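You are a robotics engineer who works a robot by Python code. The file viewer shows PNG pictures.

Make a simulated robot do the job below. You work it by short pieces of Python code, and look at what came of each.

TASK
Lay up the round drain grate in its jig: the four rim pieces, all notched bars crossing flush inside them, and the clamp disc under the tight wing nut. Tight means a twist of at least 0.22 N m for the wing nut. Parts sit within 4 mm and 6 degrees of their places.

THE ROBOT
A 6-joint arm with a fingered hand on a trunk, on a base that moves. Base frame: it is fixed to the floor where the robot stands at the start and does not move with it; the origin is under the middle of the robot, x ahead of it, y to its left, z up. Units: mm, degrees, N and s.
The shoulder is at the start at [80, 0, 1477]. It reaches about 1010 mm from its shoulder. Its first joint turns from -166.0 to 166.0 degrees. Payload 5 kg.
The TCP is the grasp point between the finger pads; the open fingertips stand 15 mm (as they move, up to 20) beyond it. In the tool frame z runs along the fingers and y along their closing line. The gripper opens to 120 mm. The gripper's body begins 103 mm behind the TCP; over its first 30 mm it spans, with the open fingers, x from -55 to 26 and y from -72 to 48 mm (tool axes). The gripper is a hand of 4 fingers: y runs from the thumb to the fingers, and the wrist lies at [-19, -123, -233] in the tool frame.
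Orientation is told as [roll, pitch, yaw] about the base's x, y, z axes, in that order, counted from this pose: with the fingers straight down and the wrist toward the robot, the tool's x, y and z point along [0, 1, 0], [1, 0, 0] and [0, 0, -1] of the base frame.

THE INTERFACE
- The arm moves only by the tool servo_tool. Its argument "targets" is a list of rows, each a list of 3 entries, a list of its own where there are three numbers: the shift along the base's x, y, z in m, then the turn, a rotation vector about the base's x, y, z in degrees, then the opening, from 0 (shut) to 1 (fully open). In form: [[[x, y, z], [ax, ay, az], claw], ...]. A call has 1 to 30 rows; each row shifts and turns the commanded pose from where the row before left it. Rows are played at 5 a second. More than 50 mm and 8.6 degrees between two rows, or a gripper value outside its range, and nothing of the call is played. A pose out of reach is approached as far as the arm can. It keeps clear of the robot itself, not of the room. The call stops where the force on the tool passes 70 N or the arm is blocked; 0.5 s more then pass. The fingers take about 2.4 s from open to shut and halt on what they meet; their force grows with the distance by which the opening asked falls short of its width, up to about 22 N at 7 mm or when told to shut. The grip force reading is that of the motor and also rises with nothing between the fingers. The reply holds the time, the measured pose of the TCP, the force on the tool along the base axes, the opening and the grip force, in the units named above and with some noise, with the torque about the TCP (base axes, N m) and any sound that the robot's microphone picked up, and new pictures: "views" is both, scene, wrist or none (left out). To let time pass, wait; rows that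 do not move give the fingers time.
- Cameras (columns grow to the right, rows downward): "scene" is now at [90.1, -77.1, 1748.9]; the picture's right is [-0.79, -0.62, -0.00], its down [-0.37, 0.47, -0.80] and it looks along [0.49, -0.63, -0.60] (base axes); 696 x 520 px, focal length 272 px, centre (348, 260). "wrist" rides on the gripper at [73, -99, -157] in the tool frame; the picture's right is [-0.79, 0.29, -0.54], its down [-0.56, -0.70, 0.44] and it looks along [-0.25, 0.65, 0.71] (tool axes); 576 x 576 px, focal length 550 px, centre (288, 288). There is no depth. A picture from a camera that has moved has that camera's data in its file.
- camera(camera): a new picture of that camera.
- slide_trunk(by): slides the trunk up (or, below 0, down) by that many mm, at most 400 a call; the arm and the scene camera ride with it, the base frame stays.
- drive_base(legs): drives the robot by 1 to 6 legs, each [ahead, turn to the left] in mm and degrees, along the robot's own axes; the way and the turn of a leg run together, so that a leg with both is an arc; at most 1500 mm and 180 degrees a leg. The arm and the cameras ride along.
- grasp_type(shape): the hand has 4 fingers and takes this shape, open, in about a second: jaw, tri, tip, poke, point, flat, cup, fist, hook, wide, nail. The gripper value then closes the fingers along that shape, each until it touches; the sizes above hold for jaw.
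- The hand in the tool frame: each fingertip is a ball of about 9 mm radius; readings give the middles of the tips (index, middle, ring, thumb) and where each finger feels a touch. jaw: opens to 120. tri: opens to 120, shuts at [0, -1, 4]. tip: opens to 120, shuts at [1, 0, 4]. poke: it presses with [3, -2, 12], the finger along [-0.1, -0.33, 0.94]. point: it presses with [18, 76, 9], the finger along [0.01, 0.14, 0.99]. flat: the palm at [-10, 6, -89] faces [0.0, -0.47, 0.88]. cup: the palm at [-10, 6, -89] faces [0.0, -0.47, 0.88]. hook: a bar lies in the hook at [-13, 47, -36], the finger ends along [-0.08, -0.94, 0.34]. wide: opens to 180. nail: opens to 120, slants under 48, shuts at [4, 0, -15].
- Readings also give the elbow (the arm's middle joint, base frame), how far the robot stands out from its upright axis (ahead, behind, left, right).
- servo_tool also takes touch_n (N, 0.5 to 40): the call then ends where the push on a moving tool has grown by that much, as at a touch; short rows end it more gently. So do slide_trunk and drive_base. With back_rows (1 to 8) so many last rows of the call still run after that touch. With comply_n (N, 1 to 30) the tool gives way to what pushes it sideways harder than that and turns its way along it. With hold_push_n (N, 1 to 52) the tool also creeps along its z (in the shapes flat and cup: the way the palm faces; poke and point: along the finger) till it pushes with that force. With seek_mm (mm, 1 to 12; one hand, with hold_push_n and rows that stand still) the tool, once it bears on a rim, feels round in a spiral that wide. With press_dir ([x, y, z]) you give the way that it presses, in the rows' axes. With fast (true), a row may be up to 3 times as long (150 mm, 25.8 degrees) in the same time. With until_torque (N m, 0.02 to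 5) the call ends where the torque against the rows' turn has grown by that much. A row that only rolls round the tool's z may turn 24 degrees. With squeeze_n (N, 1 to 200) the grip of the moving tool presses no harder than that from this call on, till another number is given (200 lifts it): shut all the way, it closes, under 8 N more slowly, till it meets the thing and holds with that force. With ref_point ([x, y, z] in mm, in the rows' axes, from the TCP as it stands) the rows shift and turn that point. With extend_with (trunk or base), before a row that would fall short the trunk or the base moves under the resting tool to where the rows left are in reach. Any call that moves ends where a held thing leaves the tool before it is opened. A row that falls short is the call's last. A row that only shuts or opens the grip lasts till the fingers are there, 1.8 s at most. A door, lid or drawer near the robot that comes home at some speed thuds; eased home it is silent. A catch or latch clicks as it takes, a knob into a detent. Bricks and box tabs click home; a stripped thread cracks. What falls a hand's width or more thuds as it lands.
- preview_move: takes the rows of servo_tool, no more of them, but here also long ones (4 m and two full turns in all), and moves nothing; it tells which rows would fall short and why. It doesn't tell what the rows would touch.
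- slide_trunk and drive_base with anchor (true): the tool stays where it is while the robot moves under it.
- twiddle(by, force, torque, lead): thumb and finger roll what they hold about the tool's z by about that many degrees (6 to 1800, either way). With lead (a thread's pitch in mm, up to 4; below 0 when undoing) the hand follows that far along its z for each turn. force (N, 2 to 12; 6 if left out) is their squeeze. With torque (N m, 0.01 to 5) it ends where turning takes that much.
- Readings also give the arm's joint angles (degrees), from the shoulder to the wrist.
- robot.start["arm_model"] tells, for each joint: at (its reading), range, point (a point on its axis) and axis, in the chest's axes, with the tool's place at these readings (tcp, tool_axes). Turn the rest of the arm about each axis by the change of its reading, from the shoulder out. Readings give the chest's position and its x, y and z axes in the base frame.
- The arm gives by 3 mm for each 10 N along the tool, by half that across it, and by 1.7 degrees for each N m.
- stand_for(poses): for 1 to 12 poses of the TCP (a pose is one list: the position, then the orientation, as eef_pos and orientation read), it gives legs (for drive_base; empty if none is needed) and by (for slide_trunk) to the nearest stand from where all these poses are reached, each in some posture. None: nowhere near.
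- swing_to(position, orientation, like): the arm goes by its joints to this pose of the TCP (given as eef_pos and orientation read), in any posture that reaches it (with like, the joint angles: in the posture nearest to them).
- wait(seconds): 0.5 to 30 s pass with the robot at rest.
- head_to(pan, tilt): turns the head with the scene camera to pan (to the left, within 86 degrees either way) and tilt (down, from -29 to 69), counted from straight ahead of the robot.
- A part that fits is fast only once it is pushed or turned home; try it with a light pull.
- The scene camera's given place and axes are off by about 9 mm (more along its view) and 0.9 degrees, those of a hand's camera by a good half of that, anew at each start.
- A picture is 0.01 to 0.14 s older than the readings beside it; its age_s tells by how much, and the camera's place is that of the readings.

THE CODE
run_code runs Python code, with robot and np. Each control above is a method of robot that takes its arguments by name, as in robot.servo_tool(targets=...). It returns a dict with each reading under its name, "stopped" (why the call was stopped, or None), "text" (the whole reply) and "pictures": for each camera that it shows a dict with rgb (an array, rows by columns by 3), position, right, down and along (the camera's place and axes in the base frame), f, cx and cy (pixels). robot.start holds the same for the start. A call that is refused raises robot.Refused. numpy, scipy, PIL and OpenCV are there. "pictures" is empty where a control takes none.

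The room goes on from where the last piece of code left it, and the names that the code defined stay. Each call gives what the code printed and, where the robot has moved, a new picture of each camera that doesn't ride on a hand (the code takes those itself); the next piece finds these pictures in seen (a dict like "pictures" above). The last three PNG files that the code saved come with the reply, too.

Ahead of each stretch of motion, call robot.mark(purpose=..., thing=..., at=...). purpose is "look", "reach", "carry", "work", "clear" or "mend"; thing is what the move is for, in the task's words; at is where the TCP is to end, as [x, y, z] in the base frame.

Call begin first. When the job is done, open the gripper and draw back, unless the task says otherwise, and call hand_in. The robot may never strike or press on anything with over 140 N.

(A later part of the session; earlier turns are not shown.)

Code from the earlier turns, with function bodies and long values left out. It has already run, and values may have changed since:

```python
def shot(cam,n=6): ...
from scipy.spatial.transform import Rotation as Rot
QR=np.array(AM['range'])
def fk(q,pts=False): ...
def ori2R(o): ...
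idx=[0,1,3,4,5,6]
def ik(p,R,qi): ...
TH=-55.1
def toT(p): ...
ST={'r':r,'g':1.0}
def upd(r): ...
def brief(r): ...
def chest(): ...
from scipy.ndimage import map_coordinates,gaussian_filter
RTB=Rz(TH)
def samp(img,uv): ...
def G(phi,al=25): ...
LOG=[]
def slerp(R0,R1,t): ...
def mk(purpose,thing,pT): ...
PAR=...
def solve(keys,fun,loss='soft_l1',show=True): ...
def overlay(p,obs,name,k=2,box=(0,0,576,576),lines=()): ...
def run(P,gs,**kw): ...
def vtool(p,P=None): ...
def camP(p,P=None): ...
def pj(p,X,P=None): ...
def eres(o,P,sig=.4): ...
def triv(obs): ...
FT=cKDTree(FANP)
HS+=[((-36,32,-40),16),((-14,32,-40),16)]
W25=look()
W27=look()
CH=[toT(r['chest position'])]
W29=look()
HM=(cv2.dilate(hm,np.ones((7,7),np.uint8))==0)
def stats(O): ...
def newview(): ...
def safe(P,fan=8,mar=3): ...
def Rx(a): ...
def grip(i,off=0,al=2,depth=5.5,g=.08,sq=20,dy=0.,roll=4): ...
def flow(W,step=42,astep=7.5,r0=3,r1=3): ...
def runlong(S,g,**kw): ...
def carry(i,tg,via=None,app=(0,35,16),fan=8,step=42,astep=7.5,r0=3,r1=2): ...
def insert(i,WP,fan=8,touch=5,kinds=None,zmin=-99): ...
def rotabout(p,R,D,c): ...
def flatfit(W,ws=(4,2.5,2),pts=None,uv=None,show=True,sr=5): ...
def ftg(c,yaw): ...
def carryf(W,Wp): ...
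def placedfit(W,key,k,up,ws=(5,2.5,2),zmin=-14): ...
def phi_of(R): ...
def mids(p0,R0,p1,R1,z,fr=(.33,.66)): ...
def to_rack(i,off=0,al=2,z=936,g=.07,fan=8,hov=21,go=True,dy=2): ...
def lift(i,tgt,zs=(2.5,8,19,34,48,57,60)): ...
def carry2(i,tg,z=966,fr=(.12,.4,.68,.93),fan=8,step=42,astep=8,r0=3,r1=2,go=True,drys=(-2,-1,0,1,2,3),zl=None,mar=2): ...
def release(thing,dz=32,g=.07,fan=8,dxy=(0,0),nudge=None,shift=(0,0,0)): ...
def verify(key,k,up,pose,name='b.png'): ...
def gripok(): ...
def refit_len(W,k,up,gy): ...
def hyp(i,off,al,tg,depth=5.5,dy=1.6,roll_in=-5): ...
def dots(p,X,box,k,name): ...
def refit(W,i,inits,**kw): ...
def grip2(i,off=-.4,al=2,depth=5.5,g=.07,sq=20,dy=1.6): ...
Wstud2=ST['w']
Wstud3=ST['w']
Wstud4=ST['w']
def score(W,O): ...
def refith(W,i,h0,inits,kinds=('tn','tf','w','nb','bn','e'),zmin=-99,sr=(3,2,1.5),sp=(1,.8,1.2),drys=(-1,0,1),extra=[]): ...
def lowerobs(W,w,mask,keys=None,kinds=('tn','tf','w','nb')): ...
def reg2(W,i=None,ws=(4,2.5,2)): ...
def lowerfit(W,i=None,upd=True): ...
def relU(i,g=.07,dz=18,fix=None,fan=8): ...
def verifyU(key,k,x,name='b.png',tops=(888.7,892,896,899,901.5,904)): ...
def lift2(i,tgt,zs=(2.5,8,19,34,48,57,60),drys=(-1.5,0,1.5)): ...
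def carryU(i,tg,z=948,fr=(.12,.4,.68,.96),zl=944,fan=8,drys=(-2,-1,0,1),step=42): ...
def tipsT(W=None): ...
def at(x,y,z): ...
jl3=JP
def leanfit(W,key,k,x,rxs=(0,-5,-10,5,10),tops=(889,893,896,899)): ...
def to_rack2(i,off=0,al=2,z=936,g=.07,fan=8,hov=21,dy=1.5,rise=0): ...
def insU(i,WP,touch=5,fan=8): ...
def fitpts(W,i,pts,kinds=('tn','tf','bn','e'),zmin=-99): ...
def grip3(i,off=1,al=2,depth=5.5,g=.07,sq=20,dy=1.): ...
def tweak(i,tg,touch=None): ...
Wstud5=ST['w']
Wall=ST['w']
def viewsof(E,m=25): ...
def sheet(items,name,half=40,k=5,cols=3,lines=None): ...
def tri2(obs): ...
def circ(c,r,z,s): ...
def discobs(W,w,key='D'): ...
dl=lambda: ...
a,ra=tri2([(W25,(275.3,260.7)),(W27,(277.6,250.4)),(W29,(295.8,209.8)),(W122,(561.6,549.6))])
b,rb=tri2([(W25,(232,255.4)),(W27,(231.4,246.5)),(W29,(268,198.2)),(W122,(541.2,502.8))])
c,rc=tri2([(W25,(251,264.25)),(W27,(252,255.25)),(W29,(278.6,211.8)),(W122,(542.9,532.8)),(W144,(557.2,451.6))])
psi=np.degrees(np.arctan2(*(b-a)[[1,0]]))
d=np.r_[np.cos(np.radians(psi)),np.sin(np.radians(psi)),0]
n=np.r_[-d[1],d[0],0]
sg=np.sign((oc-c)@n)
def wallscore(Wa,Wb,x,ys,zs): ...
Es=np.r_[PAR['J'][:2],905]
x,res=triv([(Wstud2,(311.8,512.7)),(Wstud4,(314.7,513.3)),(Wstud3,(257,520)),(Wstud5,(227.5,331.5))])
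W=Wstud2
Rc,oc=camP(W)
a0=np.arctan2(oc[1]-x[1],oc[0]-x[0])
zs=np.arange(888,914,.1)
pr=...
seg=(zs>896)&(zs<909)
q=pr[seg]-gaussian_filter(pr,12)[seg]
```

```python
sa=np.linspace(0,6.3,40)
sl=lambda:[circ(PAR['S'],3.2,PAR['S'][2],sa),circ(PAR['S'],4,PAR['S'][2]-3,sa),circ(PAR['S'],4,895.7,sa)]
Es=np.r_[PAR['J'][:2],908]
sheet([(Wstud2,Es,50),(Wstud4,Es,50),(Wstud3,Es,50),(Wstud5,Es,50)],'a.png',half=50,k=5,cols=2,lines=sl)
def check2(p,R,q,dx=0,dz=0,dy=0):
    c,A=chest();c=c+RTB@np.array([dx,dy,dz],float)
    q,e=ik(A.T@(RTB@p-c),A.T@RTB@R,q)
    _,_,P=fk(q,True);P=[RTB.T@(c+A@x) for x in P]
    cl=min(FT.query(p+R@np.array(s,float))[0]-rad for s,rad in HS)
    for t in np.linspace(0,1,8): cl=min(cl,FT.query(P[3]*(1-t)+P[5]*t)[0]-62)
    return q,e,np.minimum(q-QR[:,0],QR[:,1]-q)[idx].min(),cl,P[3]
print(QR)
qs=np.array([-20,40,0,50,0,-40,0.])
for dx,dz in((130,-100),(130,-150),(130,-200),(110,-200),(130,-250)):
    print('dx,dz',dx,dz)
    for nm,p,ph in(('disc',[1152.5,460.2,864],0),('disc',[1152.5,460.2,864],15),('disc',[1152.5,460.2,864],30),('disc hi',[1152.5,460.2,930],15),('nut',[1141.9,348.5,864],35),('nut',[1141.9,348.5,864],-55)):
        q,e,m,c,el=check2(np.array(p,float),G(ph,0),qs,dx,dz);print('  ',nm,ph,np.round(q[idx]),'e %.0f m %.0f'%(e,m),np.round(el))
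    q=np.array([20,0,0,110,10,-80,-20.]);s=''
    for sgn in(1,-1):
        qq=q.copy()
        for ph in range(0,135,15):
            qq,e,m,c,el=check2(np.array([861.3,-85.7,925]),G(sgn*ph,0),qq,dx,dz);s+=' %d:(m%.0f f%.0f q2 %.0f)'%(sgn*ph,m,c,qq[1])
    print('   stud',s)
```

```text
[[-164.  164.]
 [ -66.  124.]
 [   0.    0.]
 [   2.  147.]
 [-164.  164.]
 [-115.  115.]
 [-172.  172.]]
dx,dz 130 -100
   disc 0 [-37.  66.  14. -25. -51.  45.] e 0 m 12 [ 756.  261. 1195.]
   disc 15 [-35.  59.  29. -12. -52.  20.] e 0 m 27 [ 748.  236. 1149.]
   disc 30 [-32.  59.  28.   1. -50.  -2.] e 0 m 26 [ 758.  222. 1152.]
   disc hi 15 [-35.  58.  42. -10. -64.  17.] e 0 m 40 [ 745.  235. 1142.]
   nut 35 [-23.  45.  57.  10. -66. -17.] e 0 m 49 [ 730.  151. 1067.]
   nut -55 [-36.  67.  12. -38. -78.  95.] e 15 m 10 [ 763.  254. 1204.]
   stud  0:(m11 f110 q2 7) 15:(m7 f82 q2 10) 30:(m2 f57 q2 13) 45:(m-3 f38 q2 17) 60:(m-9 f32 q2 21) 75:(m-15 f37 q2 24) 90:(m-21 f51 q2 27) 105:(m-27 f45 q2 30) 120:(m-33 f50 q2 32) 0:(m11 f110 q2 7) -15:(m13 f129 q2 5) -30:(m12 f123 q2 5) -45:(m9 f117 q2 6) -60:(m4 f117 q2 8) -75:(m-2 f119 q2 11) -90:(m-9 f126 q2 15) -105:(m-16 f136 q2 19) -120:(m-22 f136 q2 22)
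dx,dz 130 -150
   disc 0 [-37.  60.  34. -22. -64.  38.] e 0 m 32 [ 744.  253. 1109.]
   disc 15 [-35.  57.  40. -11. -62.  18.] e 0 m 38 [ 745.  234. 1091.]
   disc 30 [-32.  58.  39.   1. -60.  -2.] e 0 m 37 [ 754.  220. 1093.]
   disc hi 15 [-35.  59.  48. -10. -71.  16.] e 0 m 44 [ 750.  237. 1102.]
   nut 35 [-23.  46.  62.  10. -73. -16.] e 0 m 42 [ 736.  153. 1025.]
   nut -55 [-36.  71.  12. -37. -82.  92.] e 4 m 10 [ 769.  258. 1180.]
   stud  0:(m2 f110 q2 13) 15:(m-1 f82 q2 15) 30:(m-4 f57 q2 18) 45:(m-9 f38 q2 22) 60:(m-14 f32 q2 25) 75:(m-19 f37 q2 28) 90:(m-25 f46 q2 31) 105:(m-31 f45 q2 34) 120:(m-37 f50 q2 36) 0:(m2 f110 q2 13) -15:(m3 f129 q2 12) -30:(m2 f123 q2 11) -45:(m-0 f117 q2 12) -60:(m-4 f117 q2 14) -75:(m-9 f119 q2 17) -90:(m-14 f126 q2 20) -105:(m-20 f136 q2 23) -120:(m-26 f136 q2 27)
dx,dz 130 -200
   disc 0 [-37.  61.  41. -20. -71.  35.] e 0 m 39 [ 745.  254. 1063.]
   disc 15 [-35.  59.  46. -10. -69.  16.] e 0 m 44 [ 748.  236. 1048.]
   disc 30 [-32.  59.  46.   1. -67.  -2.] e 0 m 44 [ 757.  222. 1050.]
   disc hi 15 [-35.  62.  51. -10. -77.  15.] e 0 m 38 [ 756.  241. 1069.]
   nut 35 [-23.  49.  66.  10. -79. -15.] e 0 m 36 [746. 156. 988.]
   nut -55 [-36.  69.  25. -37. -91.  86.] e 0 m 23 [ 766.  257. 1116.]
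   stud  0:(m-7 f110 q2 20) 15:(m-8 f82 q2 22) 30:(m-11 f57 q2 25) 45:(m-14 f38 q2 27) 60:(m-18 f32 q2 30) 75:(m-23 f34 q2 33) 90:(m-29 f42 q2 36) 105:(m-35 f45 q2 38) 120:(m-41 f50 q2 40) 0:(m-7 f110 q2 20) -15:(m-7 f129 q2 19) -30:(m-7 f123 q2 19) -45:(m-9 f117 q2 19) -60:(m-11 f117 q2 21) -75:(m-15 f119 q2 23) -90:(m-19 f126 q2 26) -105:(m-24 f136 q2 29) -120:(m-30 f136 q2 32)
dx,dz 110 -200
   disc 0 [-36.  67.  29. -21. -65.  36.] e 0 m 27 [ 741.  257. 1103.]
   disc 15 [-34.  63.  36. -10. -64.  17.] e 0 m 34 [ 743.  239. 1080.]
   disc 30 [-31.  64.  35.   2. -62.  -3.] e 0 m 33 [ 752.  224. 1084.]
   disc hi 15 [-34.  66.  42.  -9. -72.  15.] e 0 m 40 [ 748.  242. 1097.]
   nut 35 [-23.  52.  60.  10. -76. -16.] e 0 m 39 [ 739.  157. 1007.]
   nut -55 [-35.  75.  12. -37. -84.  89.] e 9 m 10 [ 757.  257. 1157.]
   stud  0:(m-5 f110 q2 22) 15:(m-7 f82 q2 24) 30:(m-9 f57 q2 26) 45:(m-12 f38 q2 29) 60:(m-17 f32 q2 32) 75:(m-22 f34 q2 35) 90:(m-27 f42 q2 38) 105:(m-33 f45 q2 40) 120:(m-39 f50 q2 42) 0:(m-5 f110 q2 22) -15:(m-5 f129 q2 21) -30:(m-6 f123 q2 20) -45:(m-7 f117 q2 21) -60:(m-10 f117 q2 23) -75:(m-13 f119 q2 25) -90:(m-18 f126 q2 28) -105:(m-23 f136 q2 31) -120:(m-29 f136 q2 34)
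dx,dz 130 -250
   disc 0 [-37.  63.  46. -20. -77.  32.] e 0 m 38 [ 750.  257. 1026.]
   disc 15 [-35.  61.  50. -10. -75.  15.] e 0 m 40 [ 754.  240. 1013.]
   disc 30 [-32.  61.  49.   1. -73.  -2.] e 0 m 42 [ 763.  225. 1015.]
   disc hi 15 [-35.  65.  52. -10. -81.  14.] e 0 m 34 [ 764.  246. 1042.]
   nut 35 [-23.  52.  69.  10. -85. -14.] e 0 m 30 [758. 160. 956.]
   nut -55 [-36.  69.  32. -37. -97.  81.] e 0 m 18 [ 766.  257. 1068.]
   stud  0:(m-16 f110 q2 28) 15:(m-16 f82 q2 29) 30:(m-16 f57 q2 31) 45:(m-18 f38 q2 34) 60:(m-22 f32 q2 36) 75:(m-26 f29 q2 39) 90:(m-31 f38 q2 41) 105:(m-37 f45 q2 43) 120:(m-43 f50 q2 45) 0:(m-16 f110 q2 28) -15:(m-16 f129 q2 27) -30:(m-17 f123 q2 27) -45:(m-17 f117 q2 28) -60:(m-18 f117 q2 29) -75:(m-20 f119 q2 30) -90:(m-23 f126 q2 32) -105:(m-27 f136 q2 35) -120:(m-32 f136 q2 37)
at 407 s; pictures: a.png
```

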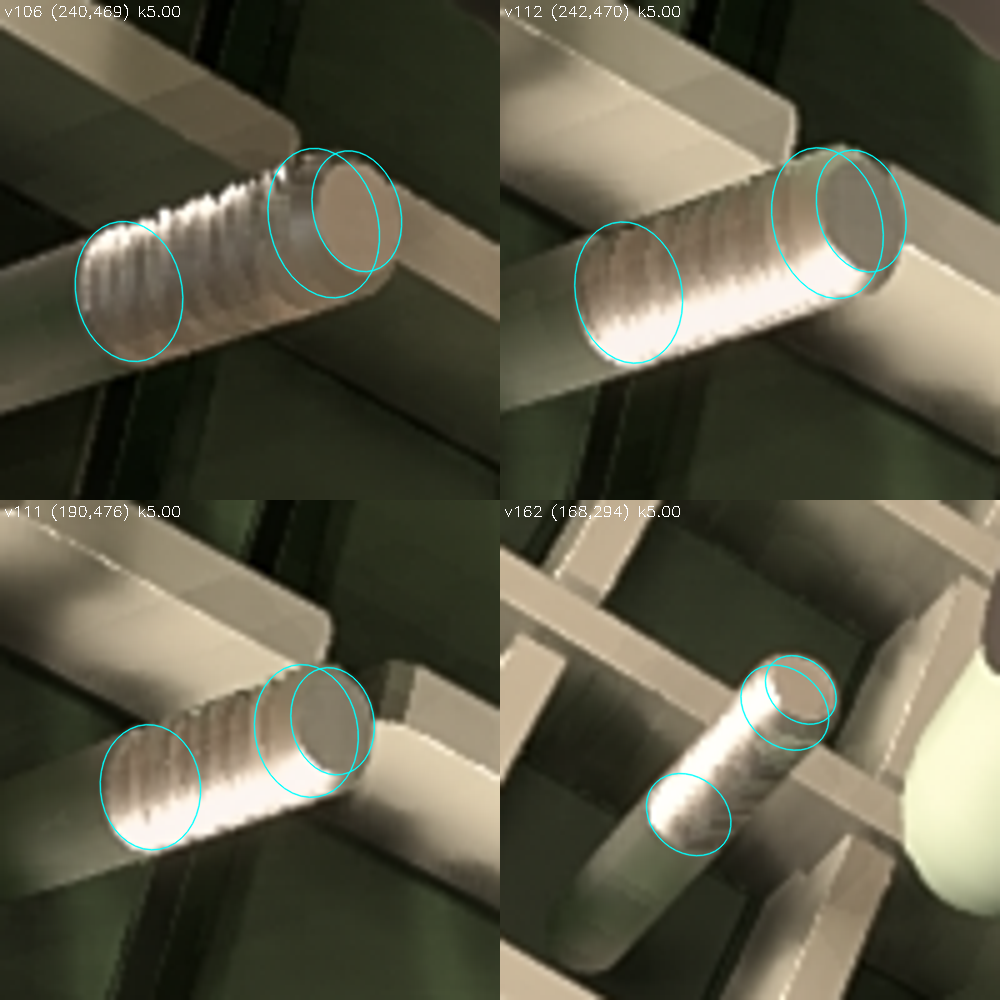

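```python
for dx,dz in((130,-80),(130,0),(130,60),(130,125)):
    q=np.array([20,0,0,110,10,-80,-20.]);s=''
    for sgn in(1,-1):
        qq=q.copy()
        for ph in range(0,165,15):
            qq,e,m,c,el=check2(np.array([861.3,-85.7,925]),G(sgn*ph,0),qq,dx,dz);s+=' %d:(m%.0f f%.0f q%.0f e%.0f)'%(sgn*ph,m,c,qq[1],e)
    print(dx,dz,s)
for dz in(-80,-100):
  for ph in(0,10,20):
    q,e,m,c,el=check2(np.array([1152.5,460.2,863]),G(ph,0),qs,127,dz,-9.5);print(dz,ph,np.round(q[idx]),'e %.0f m %.0f'%(e,m))
```

```text
130 -80  0:(m14 f110 q5 e0) 15:(m10 f82 q8 e0) 30:(m5 f57 q11 e0) 45:(m-1 f38 q15 e0) 60:(m-7 f32 q19 e0) 75:(m-13 f37 q23 e0) 90:(m-19 f53 q26 e0) 105:(m-25 f45 q29 e0) 120:(m-31 f50 q31 e0) 135:(m-36 f71 q33 e0) 150:(m-39 f98 q33 e0) 0:(m14 f110 q5 e0) -15:(m15 f129 q3 e0) -30:(m14 f123 q3 e0) -45:(m12 f117 q4 e0) -60:(m7 f117 q6 e0) -75:(m1 f119 q10 e0) -90:(m-6 f126 q13 e0) -105:(m-13 f136 q17 e0) -120:(m-20 f136 q21 e0) -135:(m-27 f136 q24 e0) -150:(m-33 f138 q28 e0)
130 0  0:(m25 f110 q-1 e0) 15:(m23 f82 q2 e0) 30:(m17 f57 q6 e0) 45:(m10 f38 q10 e0) 60:(m2 f32 q14 e0) 75:(m-4 f37 q18 e0) 90:(m-11 f53 q22 e0) 105:(m-16 f45 q25 e0) 120:(m-21 f50 q28 e0) 135:(m-25 f71 q29 e0) 150:(m-28 f98 q30 e0) 0:(m25 f110 q-1 e0) -15:(m23 f129 q-3 e0) -30:(m23 f123 q-4 e0) -45:(m24 f117 q-2 e0) -60:(m19 f117 q0 e0) -75:(m12 f119 q4 e0) -90:(m3 f126 q8 e0) -105:(m-4 f136 q12 e0) -120:(m-12 f136 q16 e0) -135:(m-18 f136 q20 e0) -150:(m-23 f138 q24 e0)
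130 60  0:(m33 f110 q-4 e0) 15:(m32 f82 q-1 e0) 30:(m25 f57 q3 e0) 45:(m17 f38 q7 e0) 60:(m10 f32 q12 e0) 75:(m3 f37 q16 e0) 90:(m-3 f53 q20 e0) 105:(m-9 f45 q24 e0) 120:(m-13 f50 q26 e0) 135:(m-16 f71 q28 e0) 150:(m-19 f98 q29 e0) 0:(m33 f110 q-4 e0) -15:(m31 f129 q-6 e0) -30:(m31 f123 q-7 e0) -45:(m32 f117 q-5 e0) -60:(m29 f117 q-3 e0) -75:(m20 f119 q1 e0) -90:(m11 f126 q5 e0) -105:(m3 f136 q10 e0) -120:(m-4 f136 q14 e0) -135:(m-10 f136 q18 e0) -150:(m-15 f138 q22 e0)
130 125  0:(m43 f110 q-5 e0) 15:(m42 f82 q-2 e0) 30:(m34 f57 q2 e0) 45:(m26 f38 q6 e0) 60:(m18 f32 q11 e0) 75:(m12 f37 q16 e0) 90:(m6 f53 q20 e0) 105:(m1 f45 q24 e0) 120:(m-3 f50 q27 e0) 135:(m-5 f71 q29 e0) 150:(m-7 f98 q30 e0) 0:(m43 f110 q-5 e0) -15:(m41 f129 q-7 e0) -30:(m40 f123 q-8 e0) -45:(m42 f117 q-7 e0) -60:(m38 f117 q-4 e0) -75:(m29 f119 q-0 e0) -90:(m20 f126 q4 e0) -105:(m11 f136 q9 e0) -120:(m4 f136 q13 e0) -135:(m-1 f136 q18 e0) -150:(m-5 f138 q22 e0)
-80 0 [-38.  65.  12. -27. -47.  47.] e 12 m 10
-80 10 [-36.  65.  12. -19. -43.  32.] e 6 m 10
-80 20 [-34.  65.  12. -10. -40.  16.] e 4 m 10
-100 0 [-38.  67.  12. -26. -49.  46.] e 6 m 10
-100 10 [-36.  67.  12. -19. -45.  31.] e 1 m 10
-100 20 [-34.  63.  20.  -9. -47.  14.] e 0 m 18
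at 407 s; pictures: none, as the robot has not moved
```

```python
rows=[]
for p in LOG:
    r=p.get('r')
    if not r or 'stands out' not in r or 'eef_pos' not in r: continue
    x,y,h=r['robot x, y, heading'];d=np.array([np.cos(np.radians(h)),np.sin(np.radians(h)),0]);R=ori2R(r['orientation'])
    dt=R.T@d;ext=r['stands out'][0]-(np.array(r['eef_pos'])-[x,y,0])@d
    rows.append((r['shape'],round(r['finger_gap']),round(float(np.degrees(np.arctan2(-dt[0],dt[1])))),round(float(np.degrees(np.arcsin(dt[2])))),round(float(ext))))
seen_=set()
for t in rows:
    k=(t[0],t[1]//4,t[2]//8,t[3]//4)
    if k not in seen_ and abs(t[2])<100: seen_.add(k);print(t)
r=robot.start;print({k:r[k] for k in('stands out','eef_pos','orientation','shape','finger_gap') if k in r})
```

```text
('tip', 113, 0, 0, 79)
('tip', 35, 4, 1, 56)
('tip', 11, 4, 2, 46)
('tip', 8, -10, -5, 59)
('tip', 6, 1, -6, 62)
('tip', 6, -1, -5, 61)
('tip', 41, 4, 1, 53)
('tip', 14, 4, 9, 42)
('tip', 0, 4, 9, 33)
('tip', 0, -82, -36, 168)
('tri', 112, 4, 0, 85)
('tri', 16, 7, 1, 67)
('tri', 0, 7, 1, 58)
('tri', 0, 91, 8, 44)
('tri', 0, 91, 7, 45)
('tri', 14, 4, 0, 66)
('tri', 0, 5, 13, 52)
('tri', 0, 6, 9, 55)
('tri', 13, 14, 11, 62)
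('tri', 8, 94, 5, 68)
('tri', 11, 94, 3, 71)
('tri', 2, 94, 3, 72)
('tri', 0, 94, -8, 120)
('tri', 31, 86, 0, 71)
('tri', 32, 86, 0, 70)
('tri', 22, 86, 0, 69)
('tri', 18, 92, 0, 80)
('nail', 116, 92, 0, 80)
('nail', 39, 91, 0, 79)
('tri', 12, 94, 2, 76)
('nail', 33, 92, 0, 79)
('nail', 29, 92, 0, 80)
('nail', 26, 92, 0, 79)
('nail', 23, 92, 0, 79)
('nail', 19, 92, 0, 79)
('nail', 17, 2, -3, 73)
('nail', 35, 4, 10, 69)
('tri', 17, 7, 62, 28)
('tri', 14, 8, 62, 29)
('tri', 4, 8, 62, 24)
('tri', 2, -85, 0, 81)
('tri', 2, -85, -1, 83)
('tri', 8, -85, -1, 84)
('tri', 0, -87, -8, 105)
('tri', 8, -87, -9, 108)
('tri', 9, 94, 8, 49)
('tri', 8, -87, -8, 106)
('tri', 0, 6, 4, 51)
('tri', 0, 8, 4, 52)
('tri', 10, 8, 3, 60)
('tri', 8, 4, 5, 56)
('tri', 0, 8, 2, 53)
('tri', 8, 3, 3, 57)
{'stands out': [296.0, 296.0, 338.0, 655.0], 'eef_pos': [87.5, -589.5, 1056.8], 'orientation': [0.0, 0.0, 0.1], 'shape': 'jaw', 'finger_gap': 119.9}
at 407 s; pictures: none, as the robot has not moved
```

```python
seen_=set()
for p in LOG:
    r=p.get('r')
    if not r or not r.get('touch') or id(r) in seen_: continue
    seen_.add(id(r))
    for j,(t,f) in enumerate(zip(r['touch'],r['fingertips'])):
        if t is None: continue
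        d=np.array(t)-f
        if d[2]>3.5 or r['shape']=='nail':
            R=RTB.T@ori2R(r['orientation']);print(r['clock'],r['shape'],'gap',r['finger_gap'],'ff',r['finger_force'],'f',j,f,'d',np.round(d,1),'|d| %.1f'%np.linalg.norm(d),'dT',np.round(R@d,1),'tipz %.1f'%(toT(r['eef_pos'])+R@np.array(f))[2],'Fz',r['contact_force'][2])
for p in LOG:
    r=p.get('r')
    if r and r.get('shape') in('nail','tip') and r['finger_gap']>25: print(r['clock'],r['shape'],r['finger_gap'],r['fingertips'])
```

```text
66.1 tri gap 0.0 ff 17.7 f 0 [11.9, 5.1, 5.1] d [ 3.  -3.1  4.8] |d| 6.5 dT [-2.6 -2.9 -5.2] tipz 881.7 Fz 9.5
91.3 tri gap 8.4 ff 0.1 f 0 [11.0, 13.1, 4.5] d [6.2 1.1 9.6] |d| 11.5 dT [ -5.3   1.1 -10.1] tipz 878.0 Fz 3.4
135.1 tri gap 17.5 ff 14.0 f 1 [-12.8, 16.1, 2.6] d [ 5.7 -4.1  9.6] |d| 11.9 dT [-5.8 -3.8 -9.7] tipz 876.7 Fz 2.6
135.1 tri gap 17.5 ff 14.0 f 3 [1.4, -12.2, 1.9] d [-8.8 -1.1 10.4] |d| 13.7 dT [  8.8  -1.4 -10.4] tipz 877.1 Fz 2.6
163.8 nail gap 34.1 ff 0.1 f 0 [2.0, 25.5, -15.2] d [-2.1 -4.2  9.4] |d| 10.5 dT [ 1.9 -4.3 -9.4] tipz 876.9 Fz 0.5
166.1 nail gap 28.9 ff 7.9 f 0 [3.9, 24.3, -14.8] d [-6.2 -5.   8. ] |d| 11.3 dT [ 5.9 -5.3 -8. ] tipz 873.9 Fz 1.4
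166.1 nail gap 28.9 ff 7.9 f 3 [3.3, -17.9, -17.4] d [0.1 7.8 5.4] |d| 9.5 dT [ 0.3  7.8 -5.4] tipz 876.5 Fz 1.4
168.9 nail gap 25.8 ff 8.4 f 0 [4.6, 22.4, -15.3] d [-6.6 -5.6  6.5] |d| 10.8 dT [ 6.3 -5.9 -6.5] tipz 874.6 Fz 0.2
168.9 nail gap 25.8 ff 8.4 f 3 [4.8, -17.9, -18.2] d [-2.1  7.9  6.7] |d| 10.6 dT [ 2.5  7.8 -6.7] tipz 877.5 Fz 0.2
170.2 nail gap 22.8 ff 10.0 f 0 [3.5, 21.7, -14.3] d [-4.6 -8.2  6.8] |d| 11.6 dT [ 4.2 -8.4 -6.8] tipz 880.7 Fz -2.3
170.2 nail gap 22.8 ff 10.0 f 3 [3.7, -18.4, -16.6] d [-4.8  7.5  9.5] |d| 13.0 dT [ 5.1  7.3 -9.5] tipz 883.0 Fz -2.3
174.8 nail gap 19.1 ff 9.7 f 0 [5.0, 18.2, -15.4] d [-4.3 -5.8  6.9] |d| 10.0 dT [ 4.  -6.  -6.9] tipz 878.2 Fz 2.6
174.8 nail gap 19.1 ff 9.7 f 3 [3.9, -21.5, -17.9] d [-4.3  8.8  9. ] |d| 13.3 dT [ 4.7  8.6 -9. ] tipz 880.7 Fz 2.6
176.1 nail gap 17.4 ff 9.9 f 0 [4.2, 16.7, -14.7] d [-5.1 -5.2  7.7] |d| 10.6 dT [ 4.8 -5.4 -7.7] tipz 887.8 Fz -1.8
176.1 nail gap 17.4 ff 9.9 f 3 [2.2, -20.7, -16.0] d [-4.2  6.8  9. ] |d| 12.0 dT [ 4.5  6.6 -9. ] tipz 889.1 Fz -1.8
176.6 nail gap 17.4 ff 9.3 f 0 [4.2, 16.7, -14.7] d [-5.  -5.5  7.1] |d| 10.3 dT [ 4.7 -5.7 -7.1] tipz 887.8 Fz -1.5
176.6 nail gap 17.4 ff 9.3 f 3 [2.2, -20.7, -16.0] d [-3.7  7.1 10.5] |d| 13.2 dT [  4.    6.9 -10.5] tipz 889.1 Fz -1.5
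181.8 nail gap 17.3 ff 10.5 f 0 [4.2, 16.7, -14.7] d [-5.6 -6.2  7.7] |d| 11.4 dT [-6.8 -4.6 -7.9] tipz 906.3 Fz -1.9
181.8 nail gap 17.3 ff 10.5 f 3 [3.6, -20.8, -16.0] d [-6.1  6.5 10.4] |d| 13.7 dT [  5.8  -5.3 -11.2] tipz 909.3 Fz -1.9
183.3 nail gap 17.4 ff 10.1 f 0 [4.2, 16.7, -14.7] d [-4.9 -6.1  7.5] |d| 10.8 dT [-6.6 -3.9 -7.6] tipz 895.3 Fz -0.8
183.3 nail gap 17.4 ff 10.1 f 3 [3.6, -20.8, -16.0] d [-4.8  7.1 10.1] |d| 13.2 dT [  6.5  -4.1 -10.8] tipz 898.3 Fz -0.8
243.8 tri gap 2.5 ff 20.1 f 0 [11.9, 8.9, 3.9] d [ 2.4 -3.6  5.5] |d| 7.0 dT [-1.6 -3.6 -5.8] tipz 877.3 Fz 2.8
318.5 tri gap 9.1 ff 0.1 f 0 [11.0, 12.9, 5.2] d [ 3.1 -4.1  6.3] |d| 8.1 dT [-3.5  3.  -6.7] tipz 899.4 Fz 1.3
318.5 tri gap 9.1 ff 0.1 f 1 [-10.5, 13.6, 4.0] d [ 0.  -7.3  4. ] |d| 8.3 dT [-6.9 -0.  -4.6] tipz 900.9 Fz 1.3
319.4 tri gap 9.0 ff 0.1 f 0 [11.5, 14.8, 4.6] d [ 2.1 -5.2  5.6] |d| 7.9 dT [-4.7  2.  -6.1] tipz 899.6 Fz 3.1
320.5 tri gap 9.1 ff 0.0 f 0 [11.6, 12.5, 3.9] d [ 3.6 -0.6 10.3] |d| 10.9 dT [  0.3   3.5 -10.3] tipz 899.0 Fz 2.9
320.5 tri gap 9.1 ff 0.0 f 1 [-10.9, 11.1, 2.5] d [-5.6 -3.4  9.6] |d| 11.6 dT [-2.5 -5.7 -9.8] tipz 900.5 Fz 2.9
360.7 tri gap 0.2 ff 20.2 f 0 [10.5, 8.1, 3.8] d [ 1.  -4.4  3.6] |d| 5.8 dT [-4.4  0.6 -3.7] tipz 899.0 Fz 1.2
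18.0 tip 112.7 [[1.0, 68.2, 2.6], [-10.9, -3.8, -53.9], [-32.7, -8.7, -61.3], [0.0, -69.7, 2.2]]
20.7 tip 34.7 [[0.2, 27.0, 5.3], [-12.4, -4.4, -55.4], [-32.9, -7.3, -65.2], [-0.3, -26.9, 3.8]]
32.9 tip 41.2 [[-0.1, 31.5, 5.0], [-10.6, -3.7, -55.5], [-33.5, -8.7, -65.9], [0.6, -32.3, 3.0]]
138.5 nail 115.8 [[0.8, 67.9, 3.3], [-11.6, -4.0, -52.0], [-33.5, -7.9, -66.2], [0.3, -68.6, 2.5]]
140.6 nail 38.8 [[2.1, 27.4, -14.3], [-12.5, -3.5, -55.2], [-33.2, -7.3, -65.4], [3.0, -31.0, -16.0]]
162.0 nail 33.0 [[4.7, 25.9, -15.6], [-12.0, -4.3, -55.4], [-33.3, -7.7, -65.8], [3.0, -26.4, -15.3]]
163.8 nail 34.1 [[2.0, 25.5, -15.2], [-12.0, -4.3, -55.4], [-33.3, -7.7, -65.8], [3.0, -26.4, -15.3]]
166.1 nail 28.9 [[3.9, 24.3, -14.8], [-11.5, -3.8, -65.9], [-33.0, -7.9, -73.2], [3.3, -17.9, -17.4]]
168.9 nail 25.8 [[4.6, 22.4, -15.3], [-12.2, -2.5, -68.6], [-33.0, -5.0, -78.1], [4.8, -17.9, -18.2]]
172.6 nail 32.4 [[3.0, 25.8, -14.4], [-12.2, -3.6, -57.3], [-33.3, -8.3, -66.8], [3.4, -24.9, -17.0]]
185.7 nail 35.4 [[3.1, 27.2, -14.2], [-11.8, -5.6, -55.3], [-33.0, -8.2, -65.3], [2.6, -28.9, -16.5]]
at 407 s; pictures: none, as the robot has not moved
```

```python
p0,R0=ST['pose'];Rd=G(15,0)
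P1=np.array([1108,445,925.])-[127.7,-9.4,-130]
S=flow([(p0,R0),(np.array([778,-50,955.]),slerp(R0,Rd,.1)),(np.array([860,170,1010.]),slerp(R0,Rd,.5)),(P1,Rd)],step=47,astep=8,r0=2,r1=2)
safe(S,20,5);print(len(S))
gs=np.minimum(.84,.07+.075*np.maximum(0,np.arange(len(S)-1)-1))
mk('reach','clamp disc',np.array([1131,454,864.]))
r=run(S,list(gs));print(r['stands out'],r['fingertips'])
```

```text
vet: joint margin 23 fan 114 ikerr 0.0
16
t 410.0 T [ 979.8  454.3 1056. ] oriT [-0.1  0.2 15. ] F_T [ 0.4 -1.  -0.1] M [-0.01 -0.    0.02] gap 93.0 ff 0.1 q [-36.2, 50.2, 0.0, 61.9, -10.5, -76.7, 16.3] stop None
   pose [ 980.01  454.66 1055.72] err [-0.29  0.26  0.72] [-0.1   0.12  0.04] tips [11.6, 54.7, 4.7] [0.1, -55.7, 4.2] []
[818.0, 296.0, 502.0, 338.0] [[11.6, 54.7, 4.7], [-10.8, 54.9, 5.4], [-33.5, -7.9, -65.7], [0.1, -55.7, 4.2]]
at 410 s; pictures: scene
```

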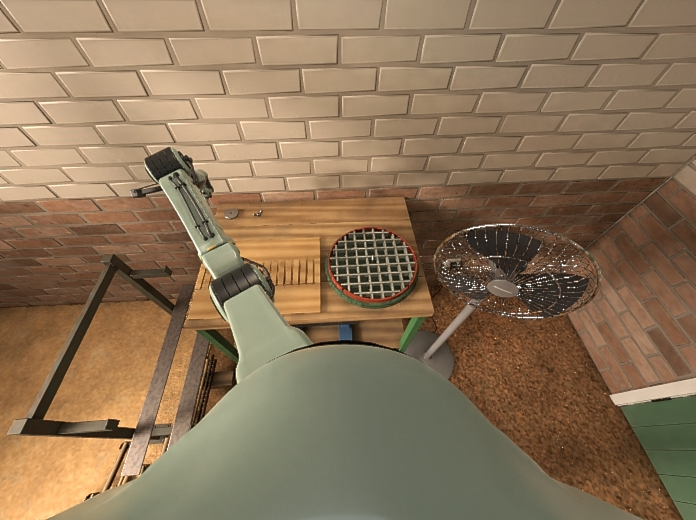

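```python
Wpre=newview();overlay(Wpre,[],'a.png',2,lines=dl())
Sc0=shot('scene',4)
r=upd(robot.drive_base(legs=[[128,0]]));brief(r);print(r['stands out'],toT(np.r_[r['robot x, y, heading'][:2],0]),r['robot x, y, heading'][2]-TH,r['finger_gap'])
```

```text
t 412.0 T [1109.4  445.3 1056.1] oriT [ 0.1  0.  15. ] F_T [-0.1 -0.4  0.5] M [ 0.04 -0.   -0.01] gap 101.6 ff 0.1 q [-36.2, 50.0, 0.0, 62.1, -10.4, -76.6, 16.3] stop None
[819.0, 296.0, 500.0, 338.0] [352.25  45.44   0.  ] -4.299999999999997 101.6
at 412 s; pictures: scene, a.png
```

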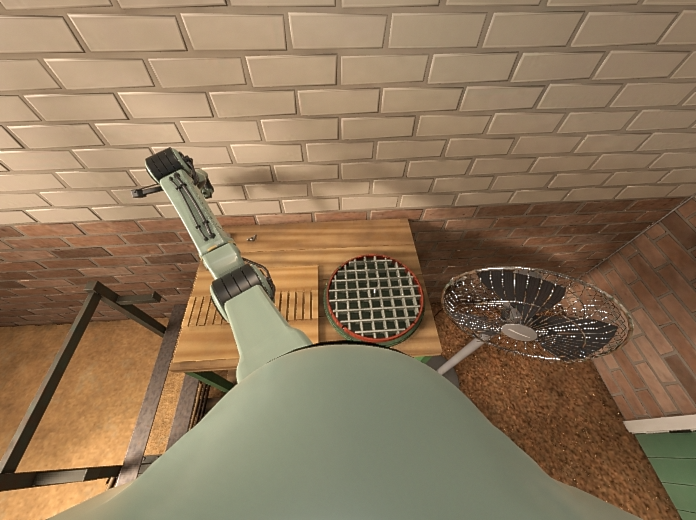

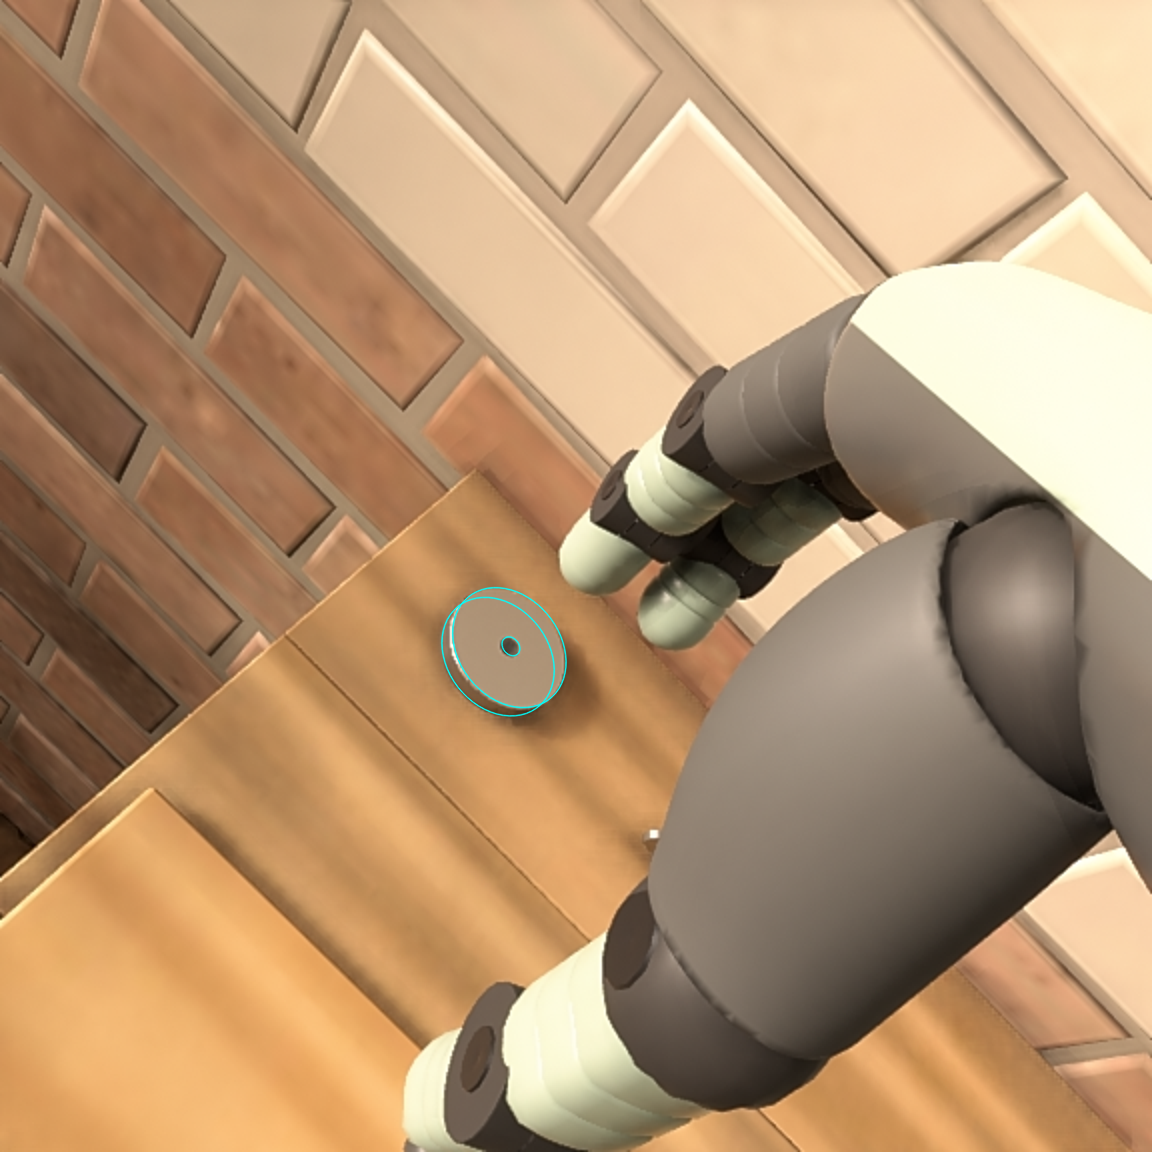

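```python
def rebase(r): 
    CH.clear();CH.append(toT(r['chest position'])-[0,0,(-756-r['trunk travel left (down, up)'][0])])
rebase(r)
r=upd(robot.slide_trunk(by=-130));brief(r)
CH.append(toT(r['chest position'])-[0,0,(-756-r['trunk travel left (down, up)'][0])]);print(CH)
W=newview();ST['pose']=W['tp'];overlay(W,[],'a.png',2,lines=dl())
```

```text
t 414.2 T [1109.1  445.8  925.7] oriT [ 0.1  0.  15. ] F_T [ 0.2 -0.3  0.9] M [-0.03 -0.02  0.  ] gap 101.6 ff 0.1 q [-36.2, 50.2, 0.0, 62.0, -10.4, -76.6, 16.3] stop None
[array([ 350.79,   45.97, 1476.2 ]), array([ 351.47,   45.37, 1475.8 ])]
at 414 s; pictures: scene, a.png
```

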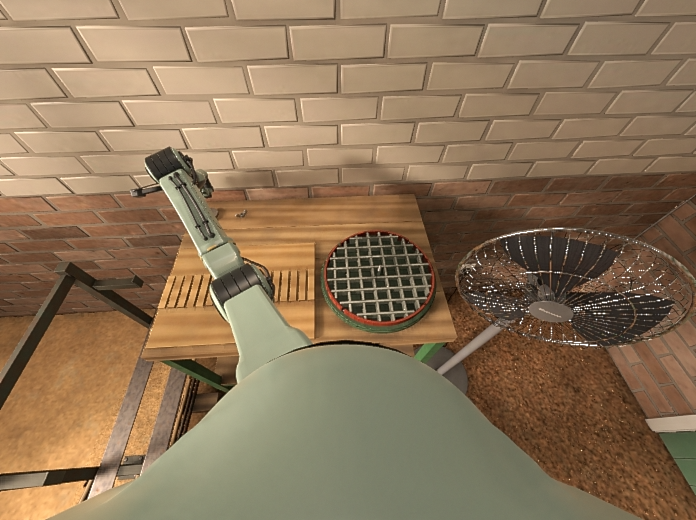

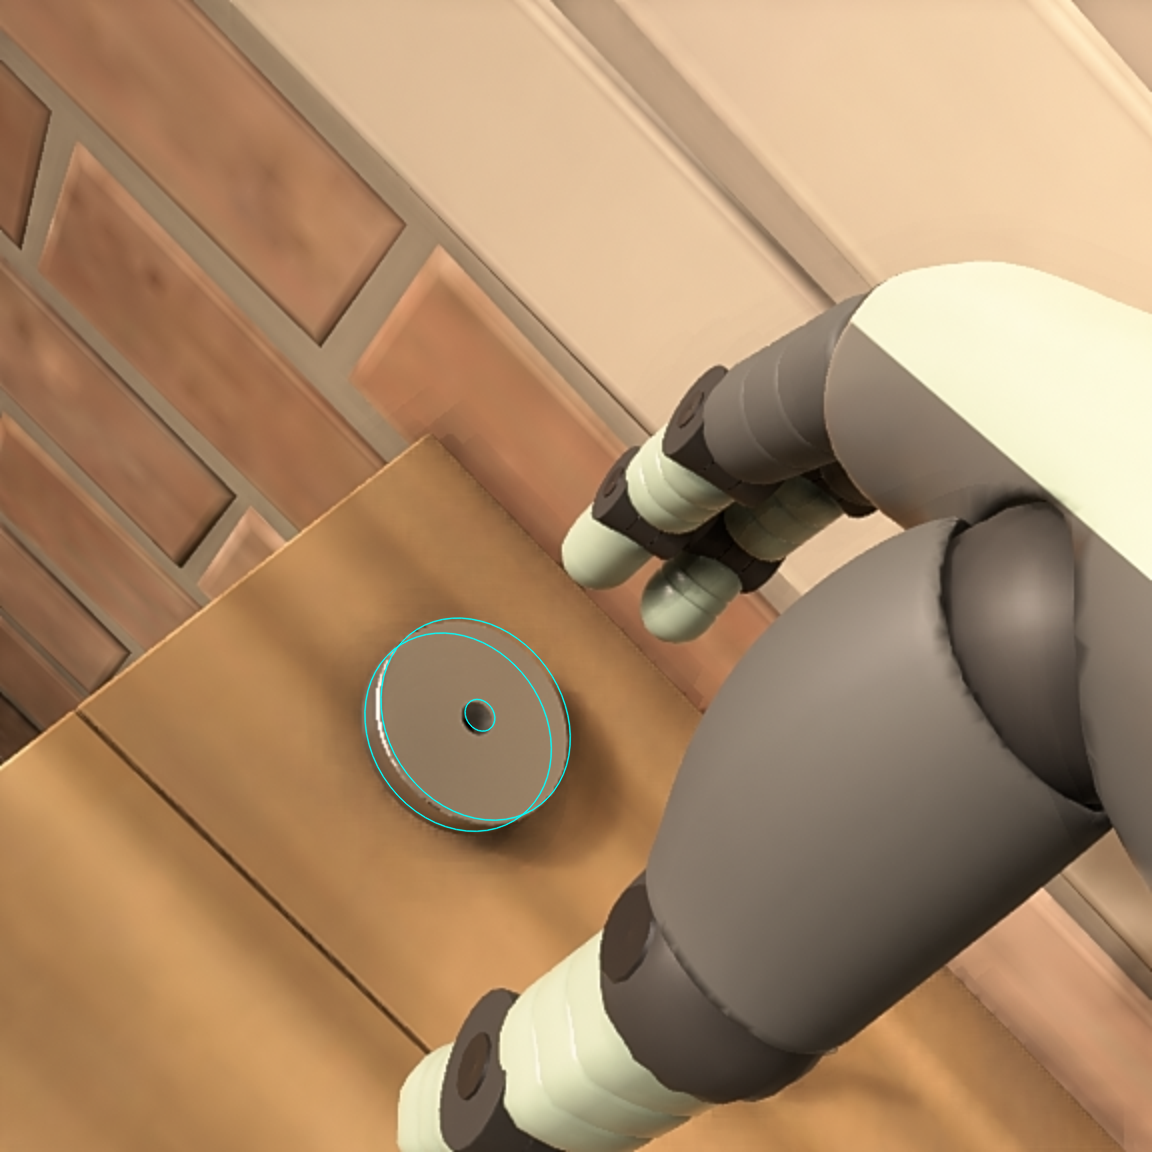

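```python
HM0=HM.copy();HM=np.ones_like(HM0)
D0=PAR['D'].copy()
for w in(4,2):
    O=discobs(W,w);solve(['D'],lambda P:[eres(o,P) for o in O]+[(P['D']-D0)/[3,3,.3,.02,.02,.02]],show=False)
print(PAR['D'],stats(O));HM=HM0
Rd=G(12,0);cd=Rd[:,1]
pg=np.r_[PAR['D'][:2],866.5]-21*cd
p0,R0=vtool(W)
P=[(p0,R0),(pg+[-14,-6,45],slerp(R0,Rd,.5)),(pg+[-4,-1.5,27],Rd),(pg+[0,0,14],Rd)]
safe(P,20,5);print(pg)
r=run(P,[.84]*3);print(r['stands out'],r['fingertips'])
W=newview();overlay(W,[],'a.png',2,lines=dl())
x,y,h=r['robot x, y, heading'];b=toT([x,y,0]);hh=np.radians(h-TH)
print('knuckle x',b[0]+(r['stands out'][0]-np.sin(hh)*(tipsT()[1][1]-b[1]))/np.cos(hh),tipsT())
```

```text
[1151.09  460.23  858.7    27.8     9.83    4.38] [('top', 40, 0.24, 0.18), ('bot', 20, 0.06, 0.2), ('hole', 16, -0.05, 0.2)]
vet: joint margin 38 fan 419 ikerr 0.0
[1130.55  455.86  866.5 ]
t 415.2 T [1129.8  455.6  880.9] oriT [ 0.   0.3 12.3] F_T [0.8 0.3 0.9] M [ 0.01  0.03 -0.04] gap 101.6 ff 0.0 q [-36.4, 53.6, 0.0, 47.6, -12.9, -66.7, 21.5] stop None
   pose [1129.89  455.52  881.16] err [-0.66 -0.35  0.66] [-0.05  0.28  0.31] tips [10.5, 59.2, 4.9] [-0.3, -59.6, 3.6] []
[840.0, 296.0, 518.0, 338.0] [[10.5, 59.2, 4.9], [-10.4, 58.8, 4.8], [-33.5, -7.9, -65.7], [-0.3, -59.6, 3.6]]
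knuckle x 1225.3038302625878 [[1185.47  478.39  875.96]
 [1189.53  457.88  876.06]
 [1129.64  421.16  946.89]
 [1071.7   442.52  877.86]]
at 415 s; pictures: scene, a.png
```

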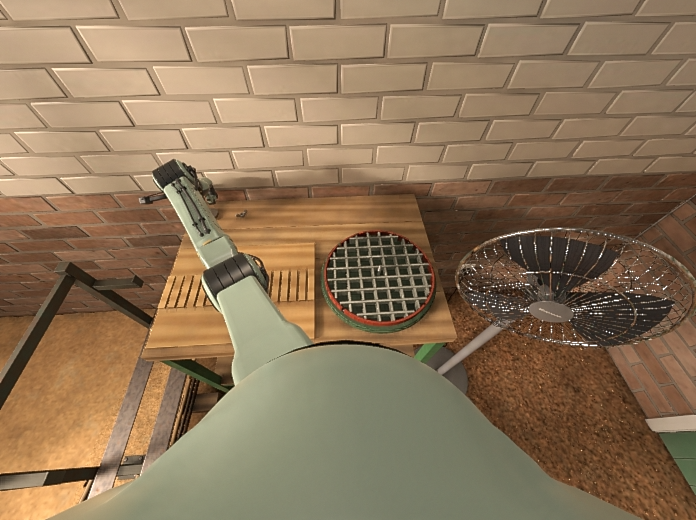

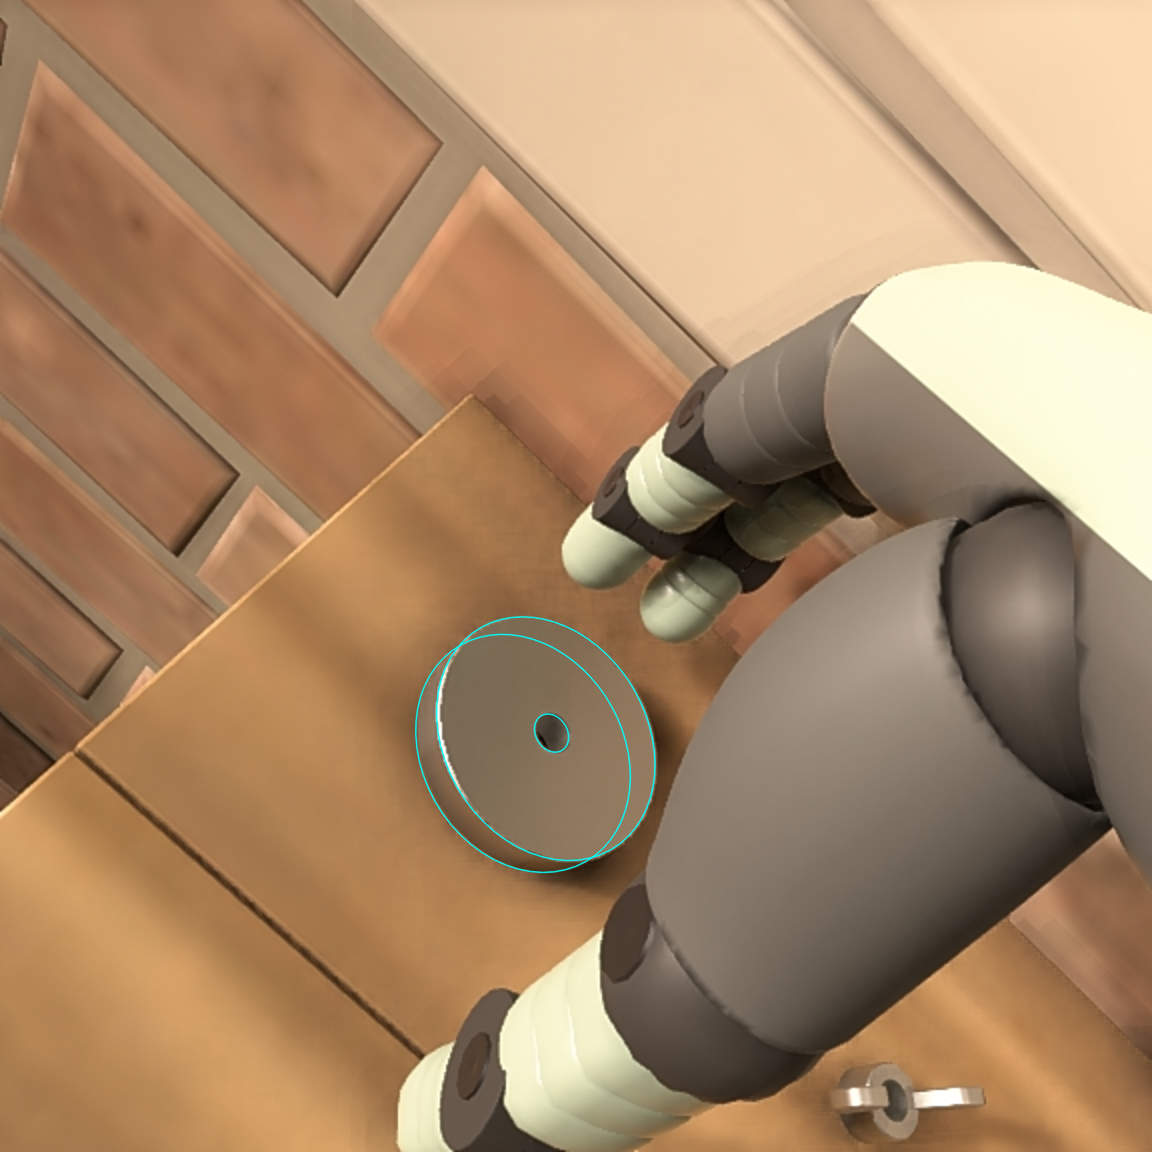

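```python
Wnut5=ST['w']
p0,R0=vtool(ST['w']);sh=np.array([-.8,.3,0])
P=[(p0,R0)]+[(np.r_[(p0+sh)[:2],z],R0) for z in(873,867.5,865)]
r=run(P,[.84]*3,touch_n=4)
W=newview();overlay(W,[],'a.png',2,lines=dl());print(tipsT())
```

```text
t 416.2 T [1129.5  456.   865.3] oriT [-0.   0.1 12.3] F_T [-0.6  0.4  0.9] M [-0.03 -0.09 -0.03] gap 101.5 ff 0.1 q [-36.5, 53.0, 0.0, 46.0, -13.2, -64.4, 22.1] stop None
   pose [1129.17  455.95  865.26] err [0.08 0.13 0.26] [ 0.1  -0.2   0.03] tips [10.5, 59.2, 4.9] [-0.3, -59.6, 3.6] ['touch: [-, [-15.6, 59.8, 15.5], -, -]']
[[1184.76  478.85  860.29]
 [1188.83  458.35  860.37]
 [1128.71  421.48  930.93]
 [1071.01  442.93  861.73]]
at 416 s; pictures: scene, a.png
```

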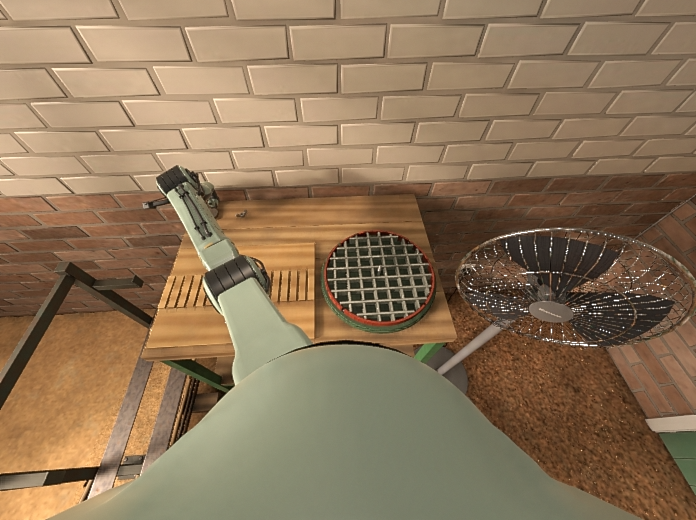

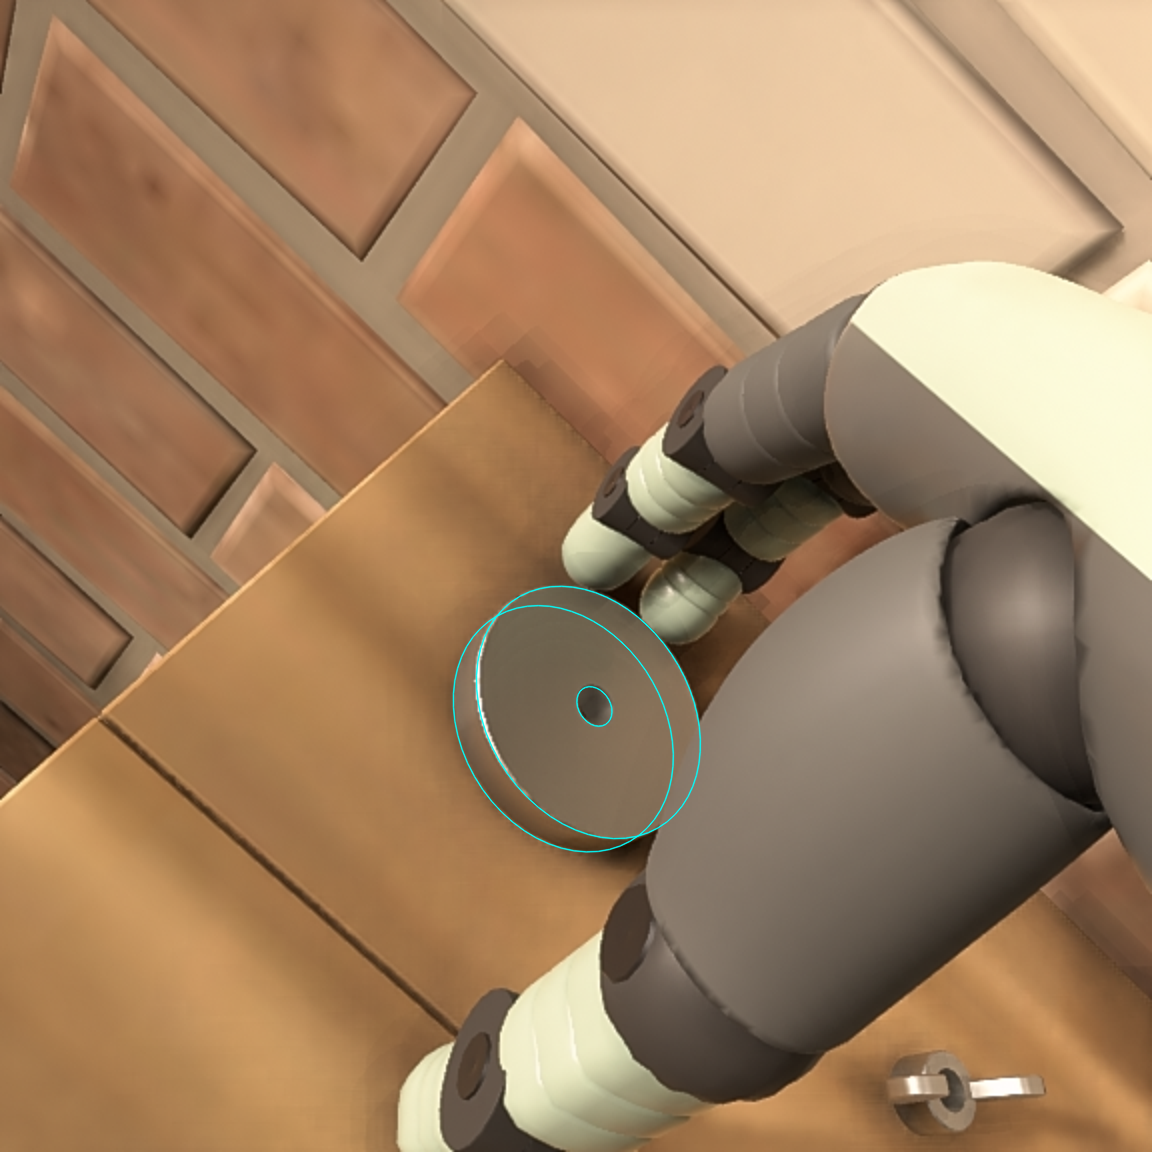

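```python
Wnut6=ST['w']
p0,R0=vtool(ST['w'])
Rp=Rot.from_rotvec(np.radians(1.)*np.cross(R0[:,2],R0[:,1])).as_matrix()@R0
print('thumb dz',(Rp-R0)@np.array([0,-36,4]))
P=[(p0,R0),(p0,Rp),(p0,Rp),(p0,Rp),(p0,Rp),(p0,Rp)]
r=run(P,[.84,.84,0,0,0],hold_push_n=5,squeeze_n=12)
W=newview();overlay(W,[],'a.png',2,lines=dl());print(r['fingertips'],tipsT())
```

```text
thumb dz [ 0.07  0.02 -0.63]
t 417.9 T [1128.8  455.4  864.8] oriT [-0.1 -0.6 11.9] F_T [-1.  -0.6  4.9] M [-0.04  0.29 -0.02] gap 85.9 ff 0.1 q [-36.7, 52.3, 0.0, 46.8, -14.0, -64.1, 22.7] stop None
   pose [1128.85  455.71  864.16] err [-0.32 -0.24 -1.09] [-0.28  0.26 -0.34] tips [10.9, 55.3, 5.5] [-1.5, -53.0, 2.5] ['mean force: [-0.17, 0.38, 4.64]', 'touch: [-, [-16.0, 52.2, 13.6], -, [3.4, -58.7, 13.9]]']
[[10.9, 55.3, 5.5], [-11.7, 54.3, 4.1], [-33.5, -7.9, -65.7], [-1.5, -53.0, 2.5]] [[1180.73  477.86  859.22]
 [1184.44  455.55  860.67]
 [1127.36  421.32  929.86]
 [1077.35  443.23  861.1 ]]
at 418 s; pictures: scene, a.png
```

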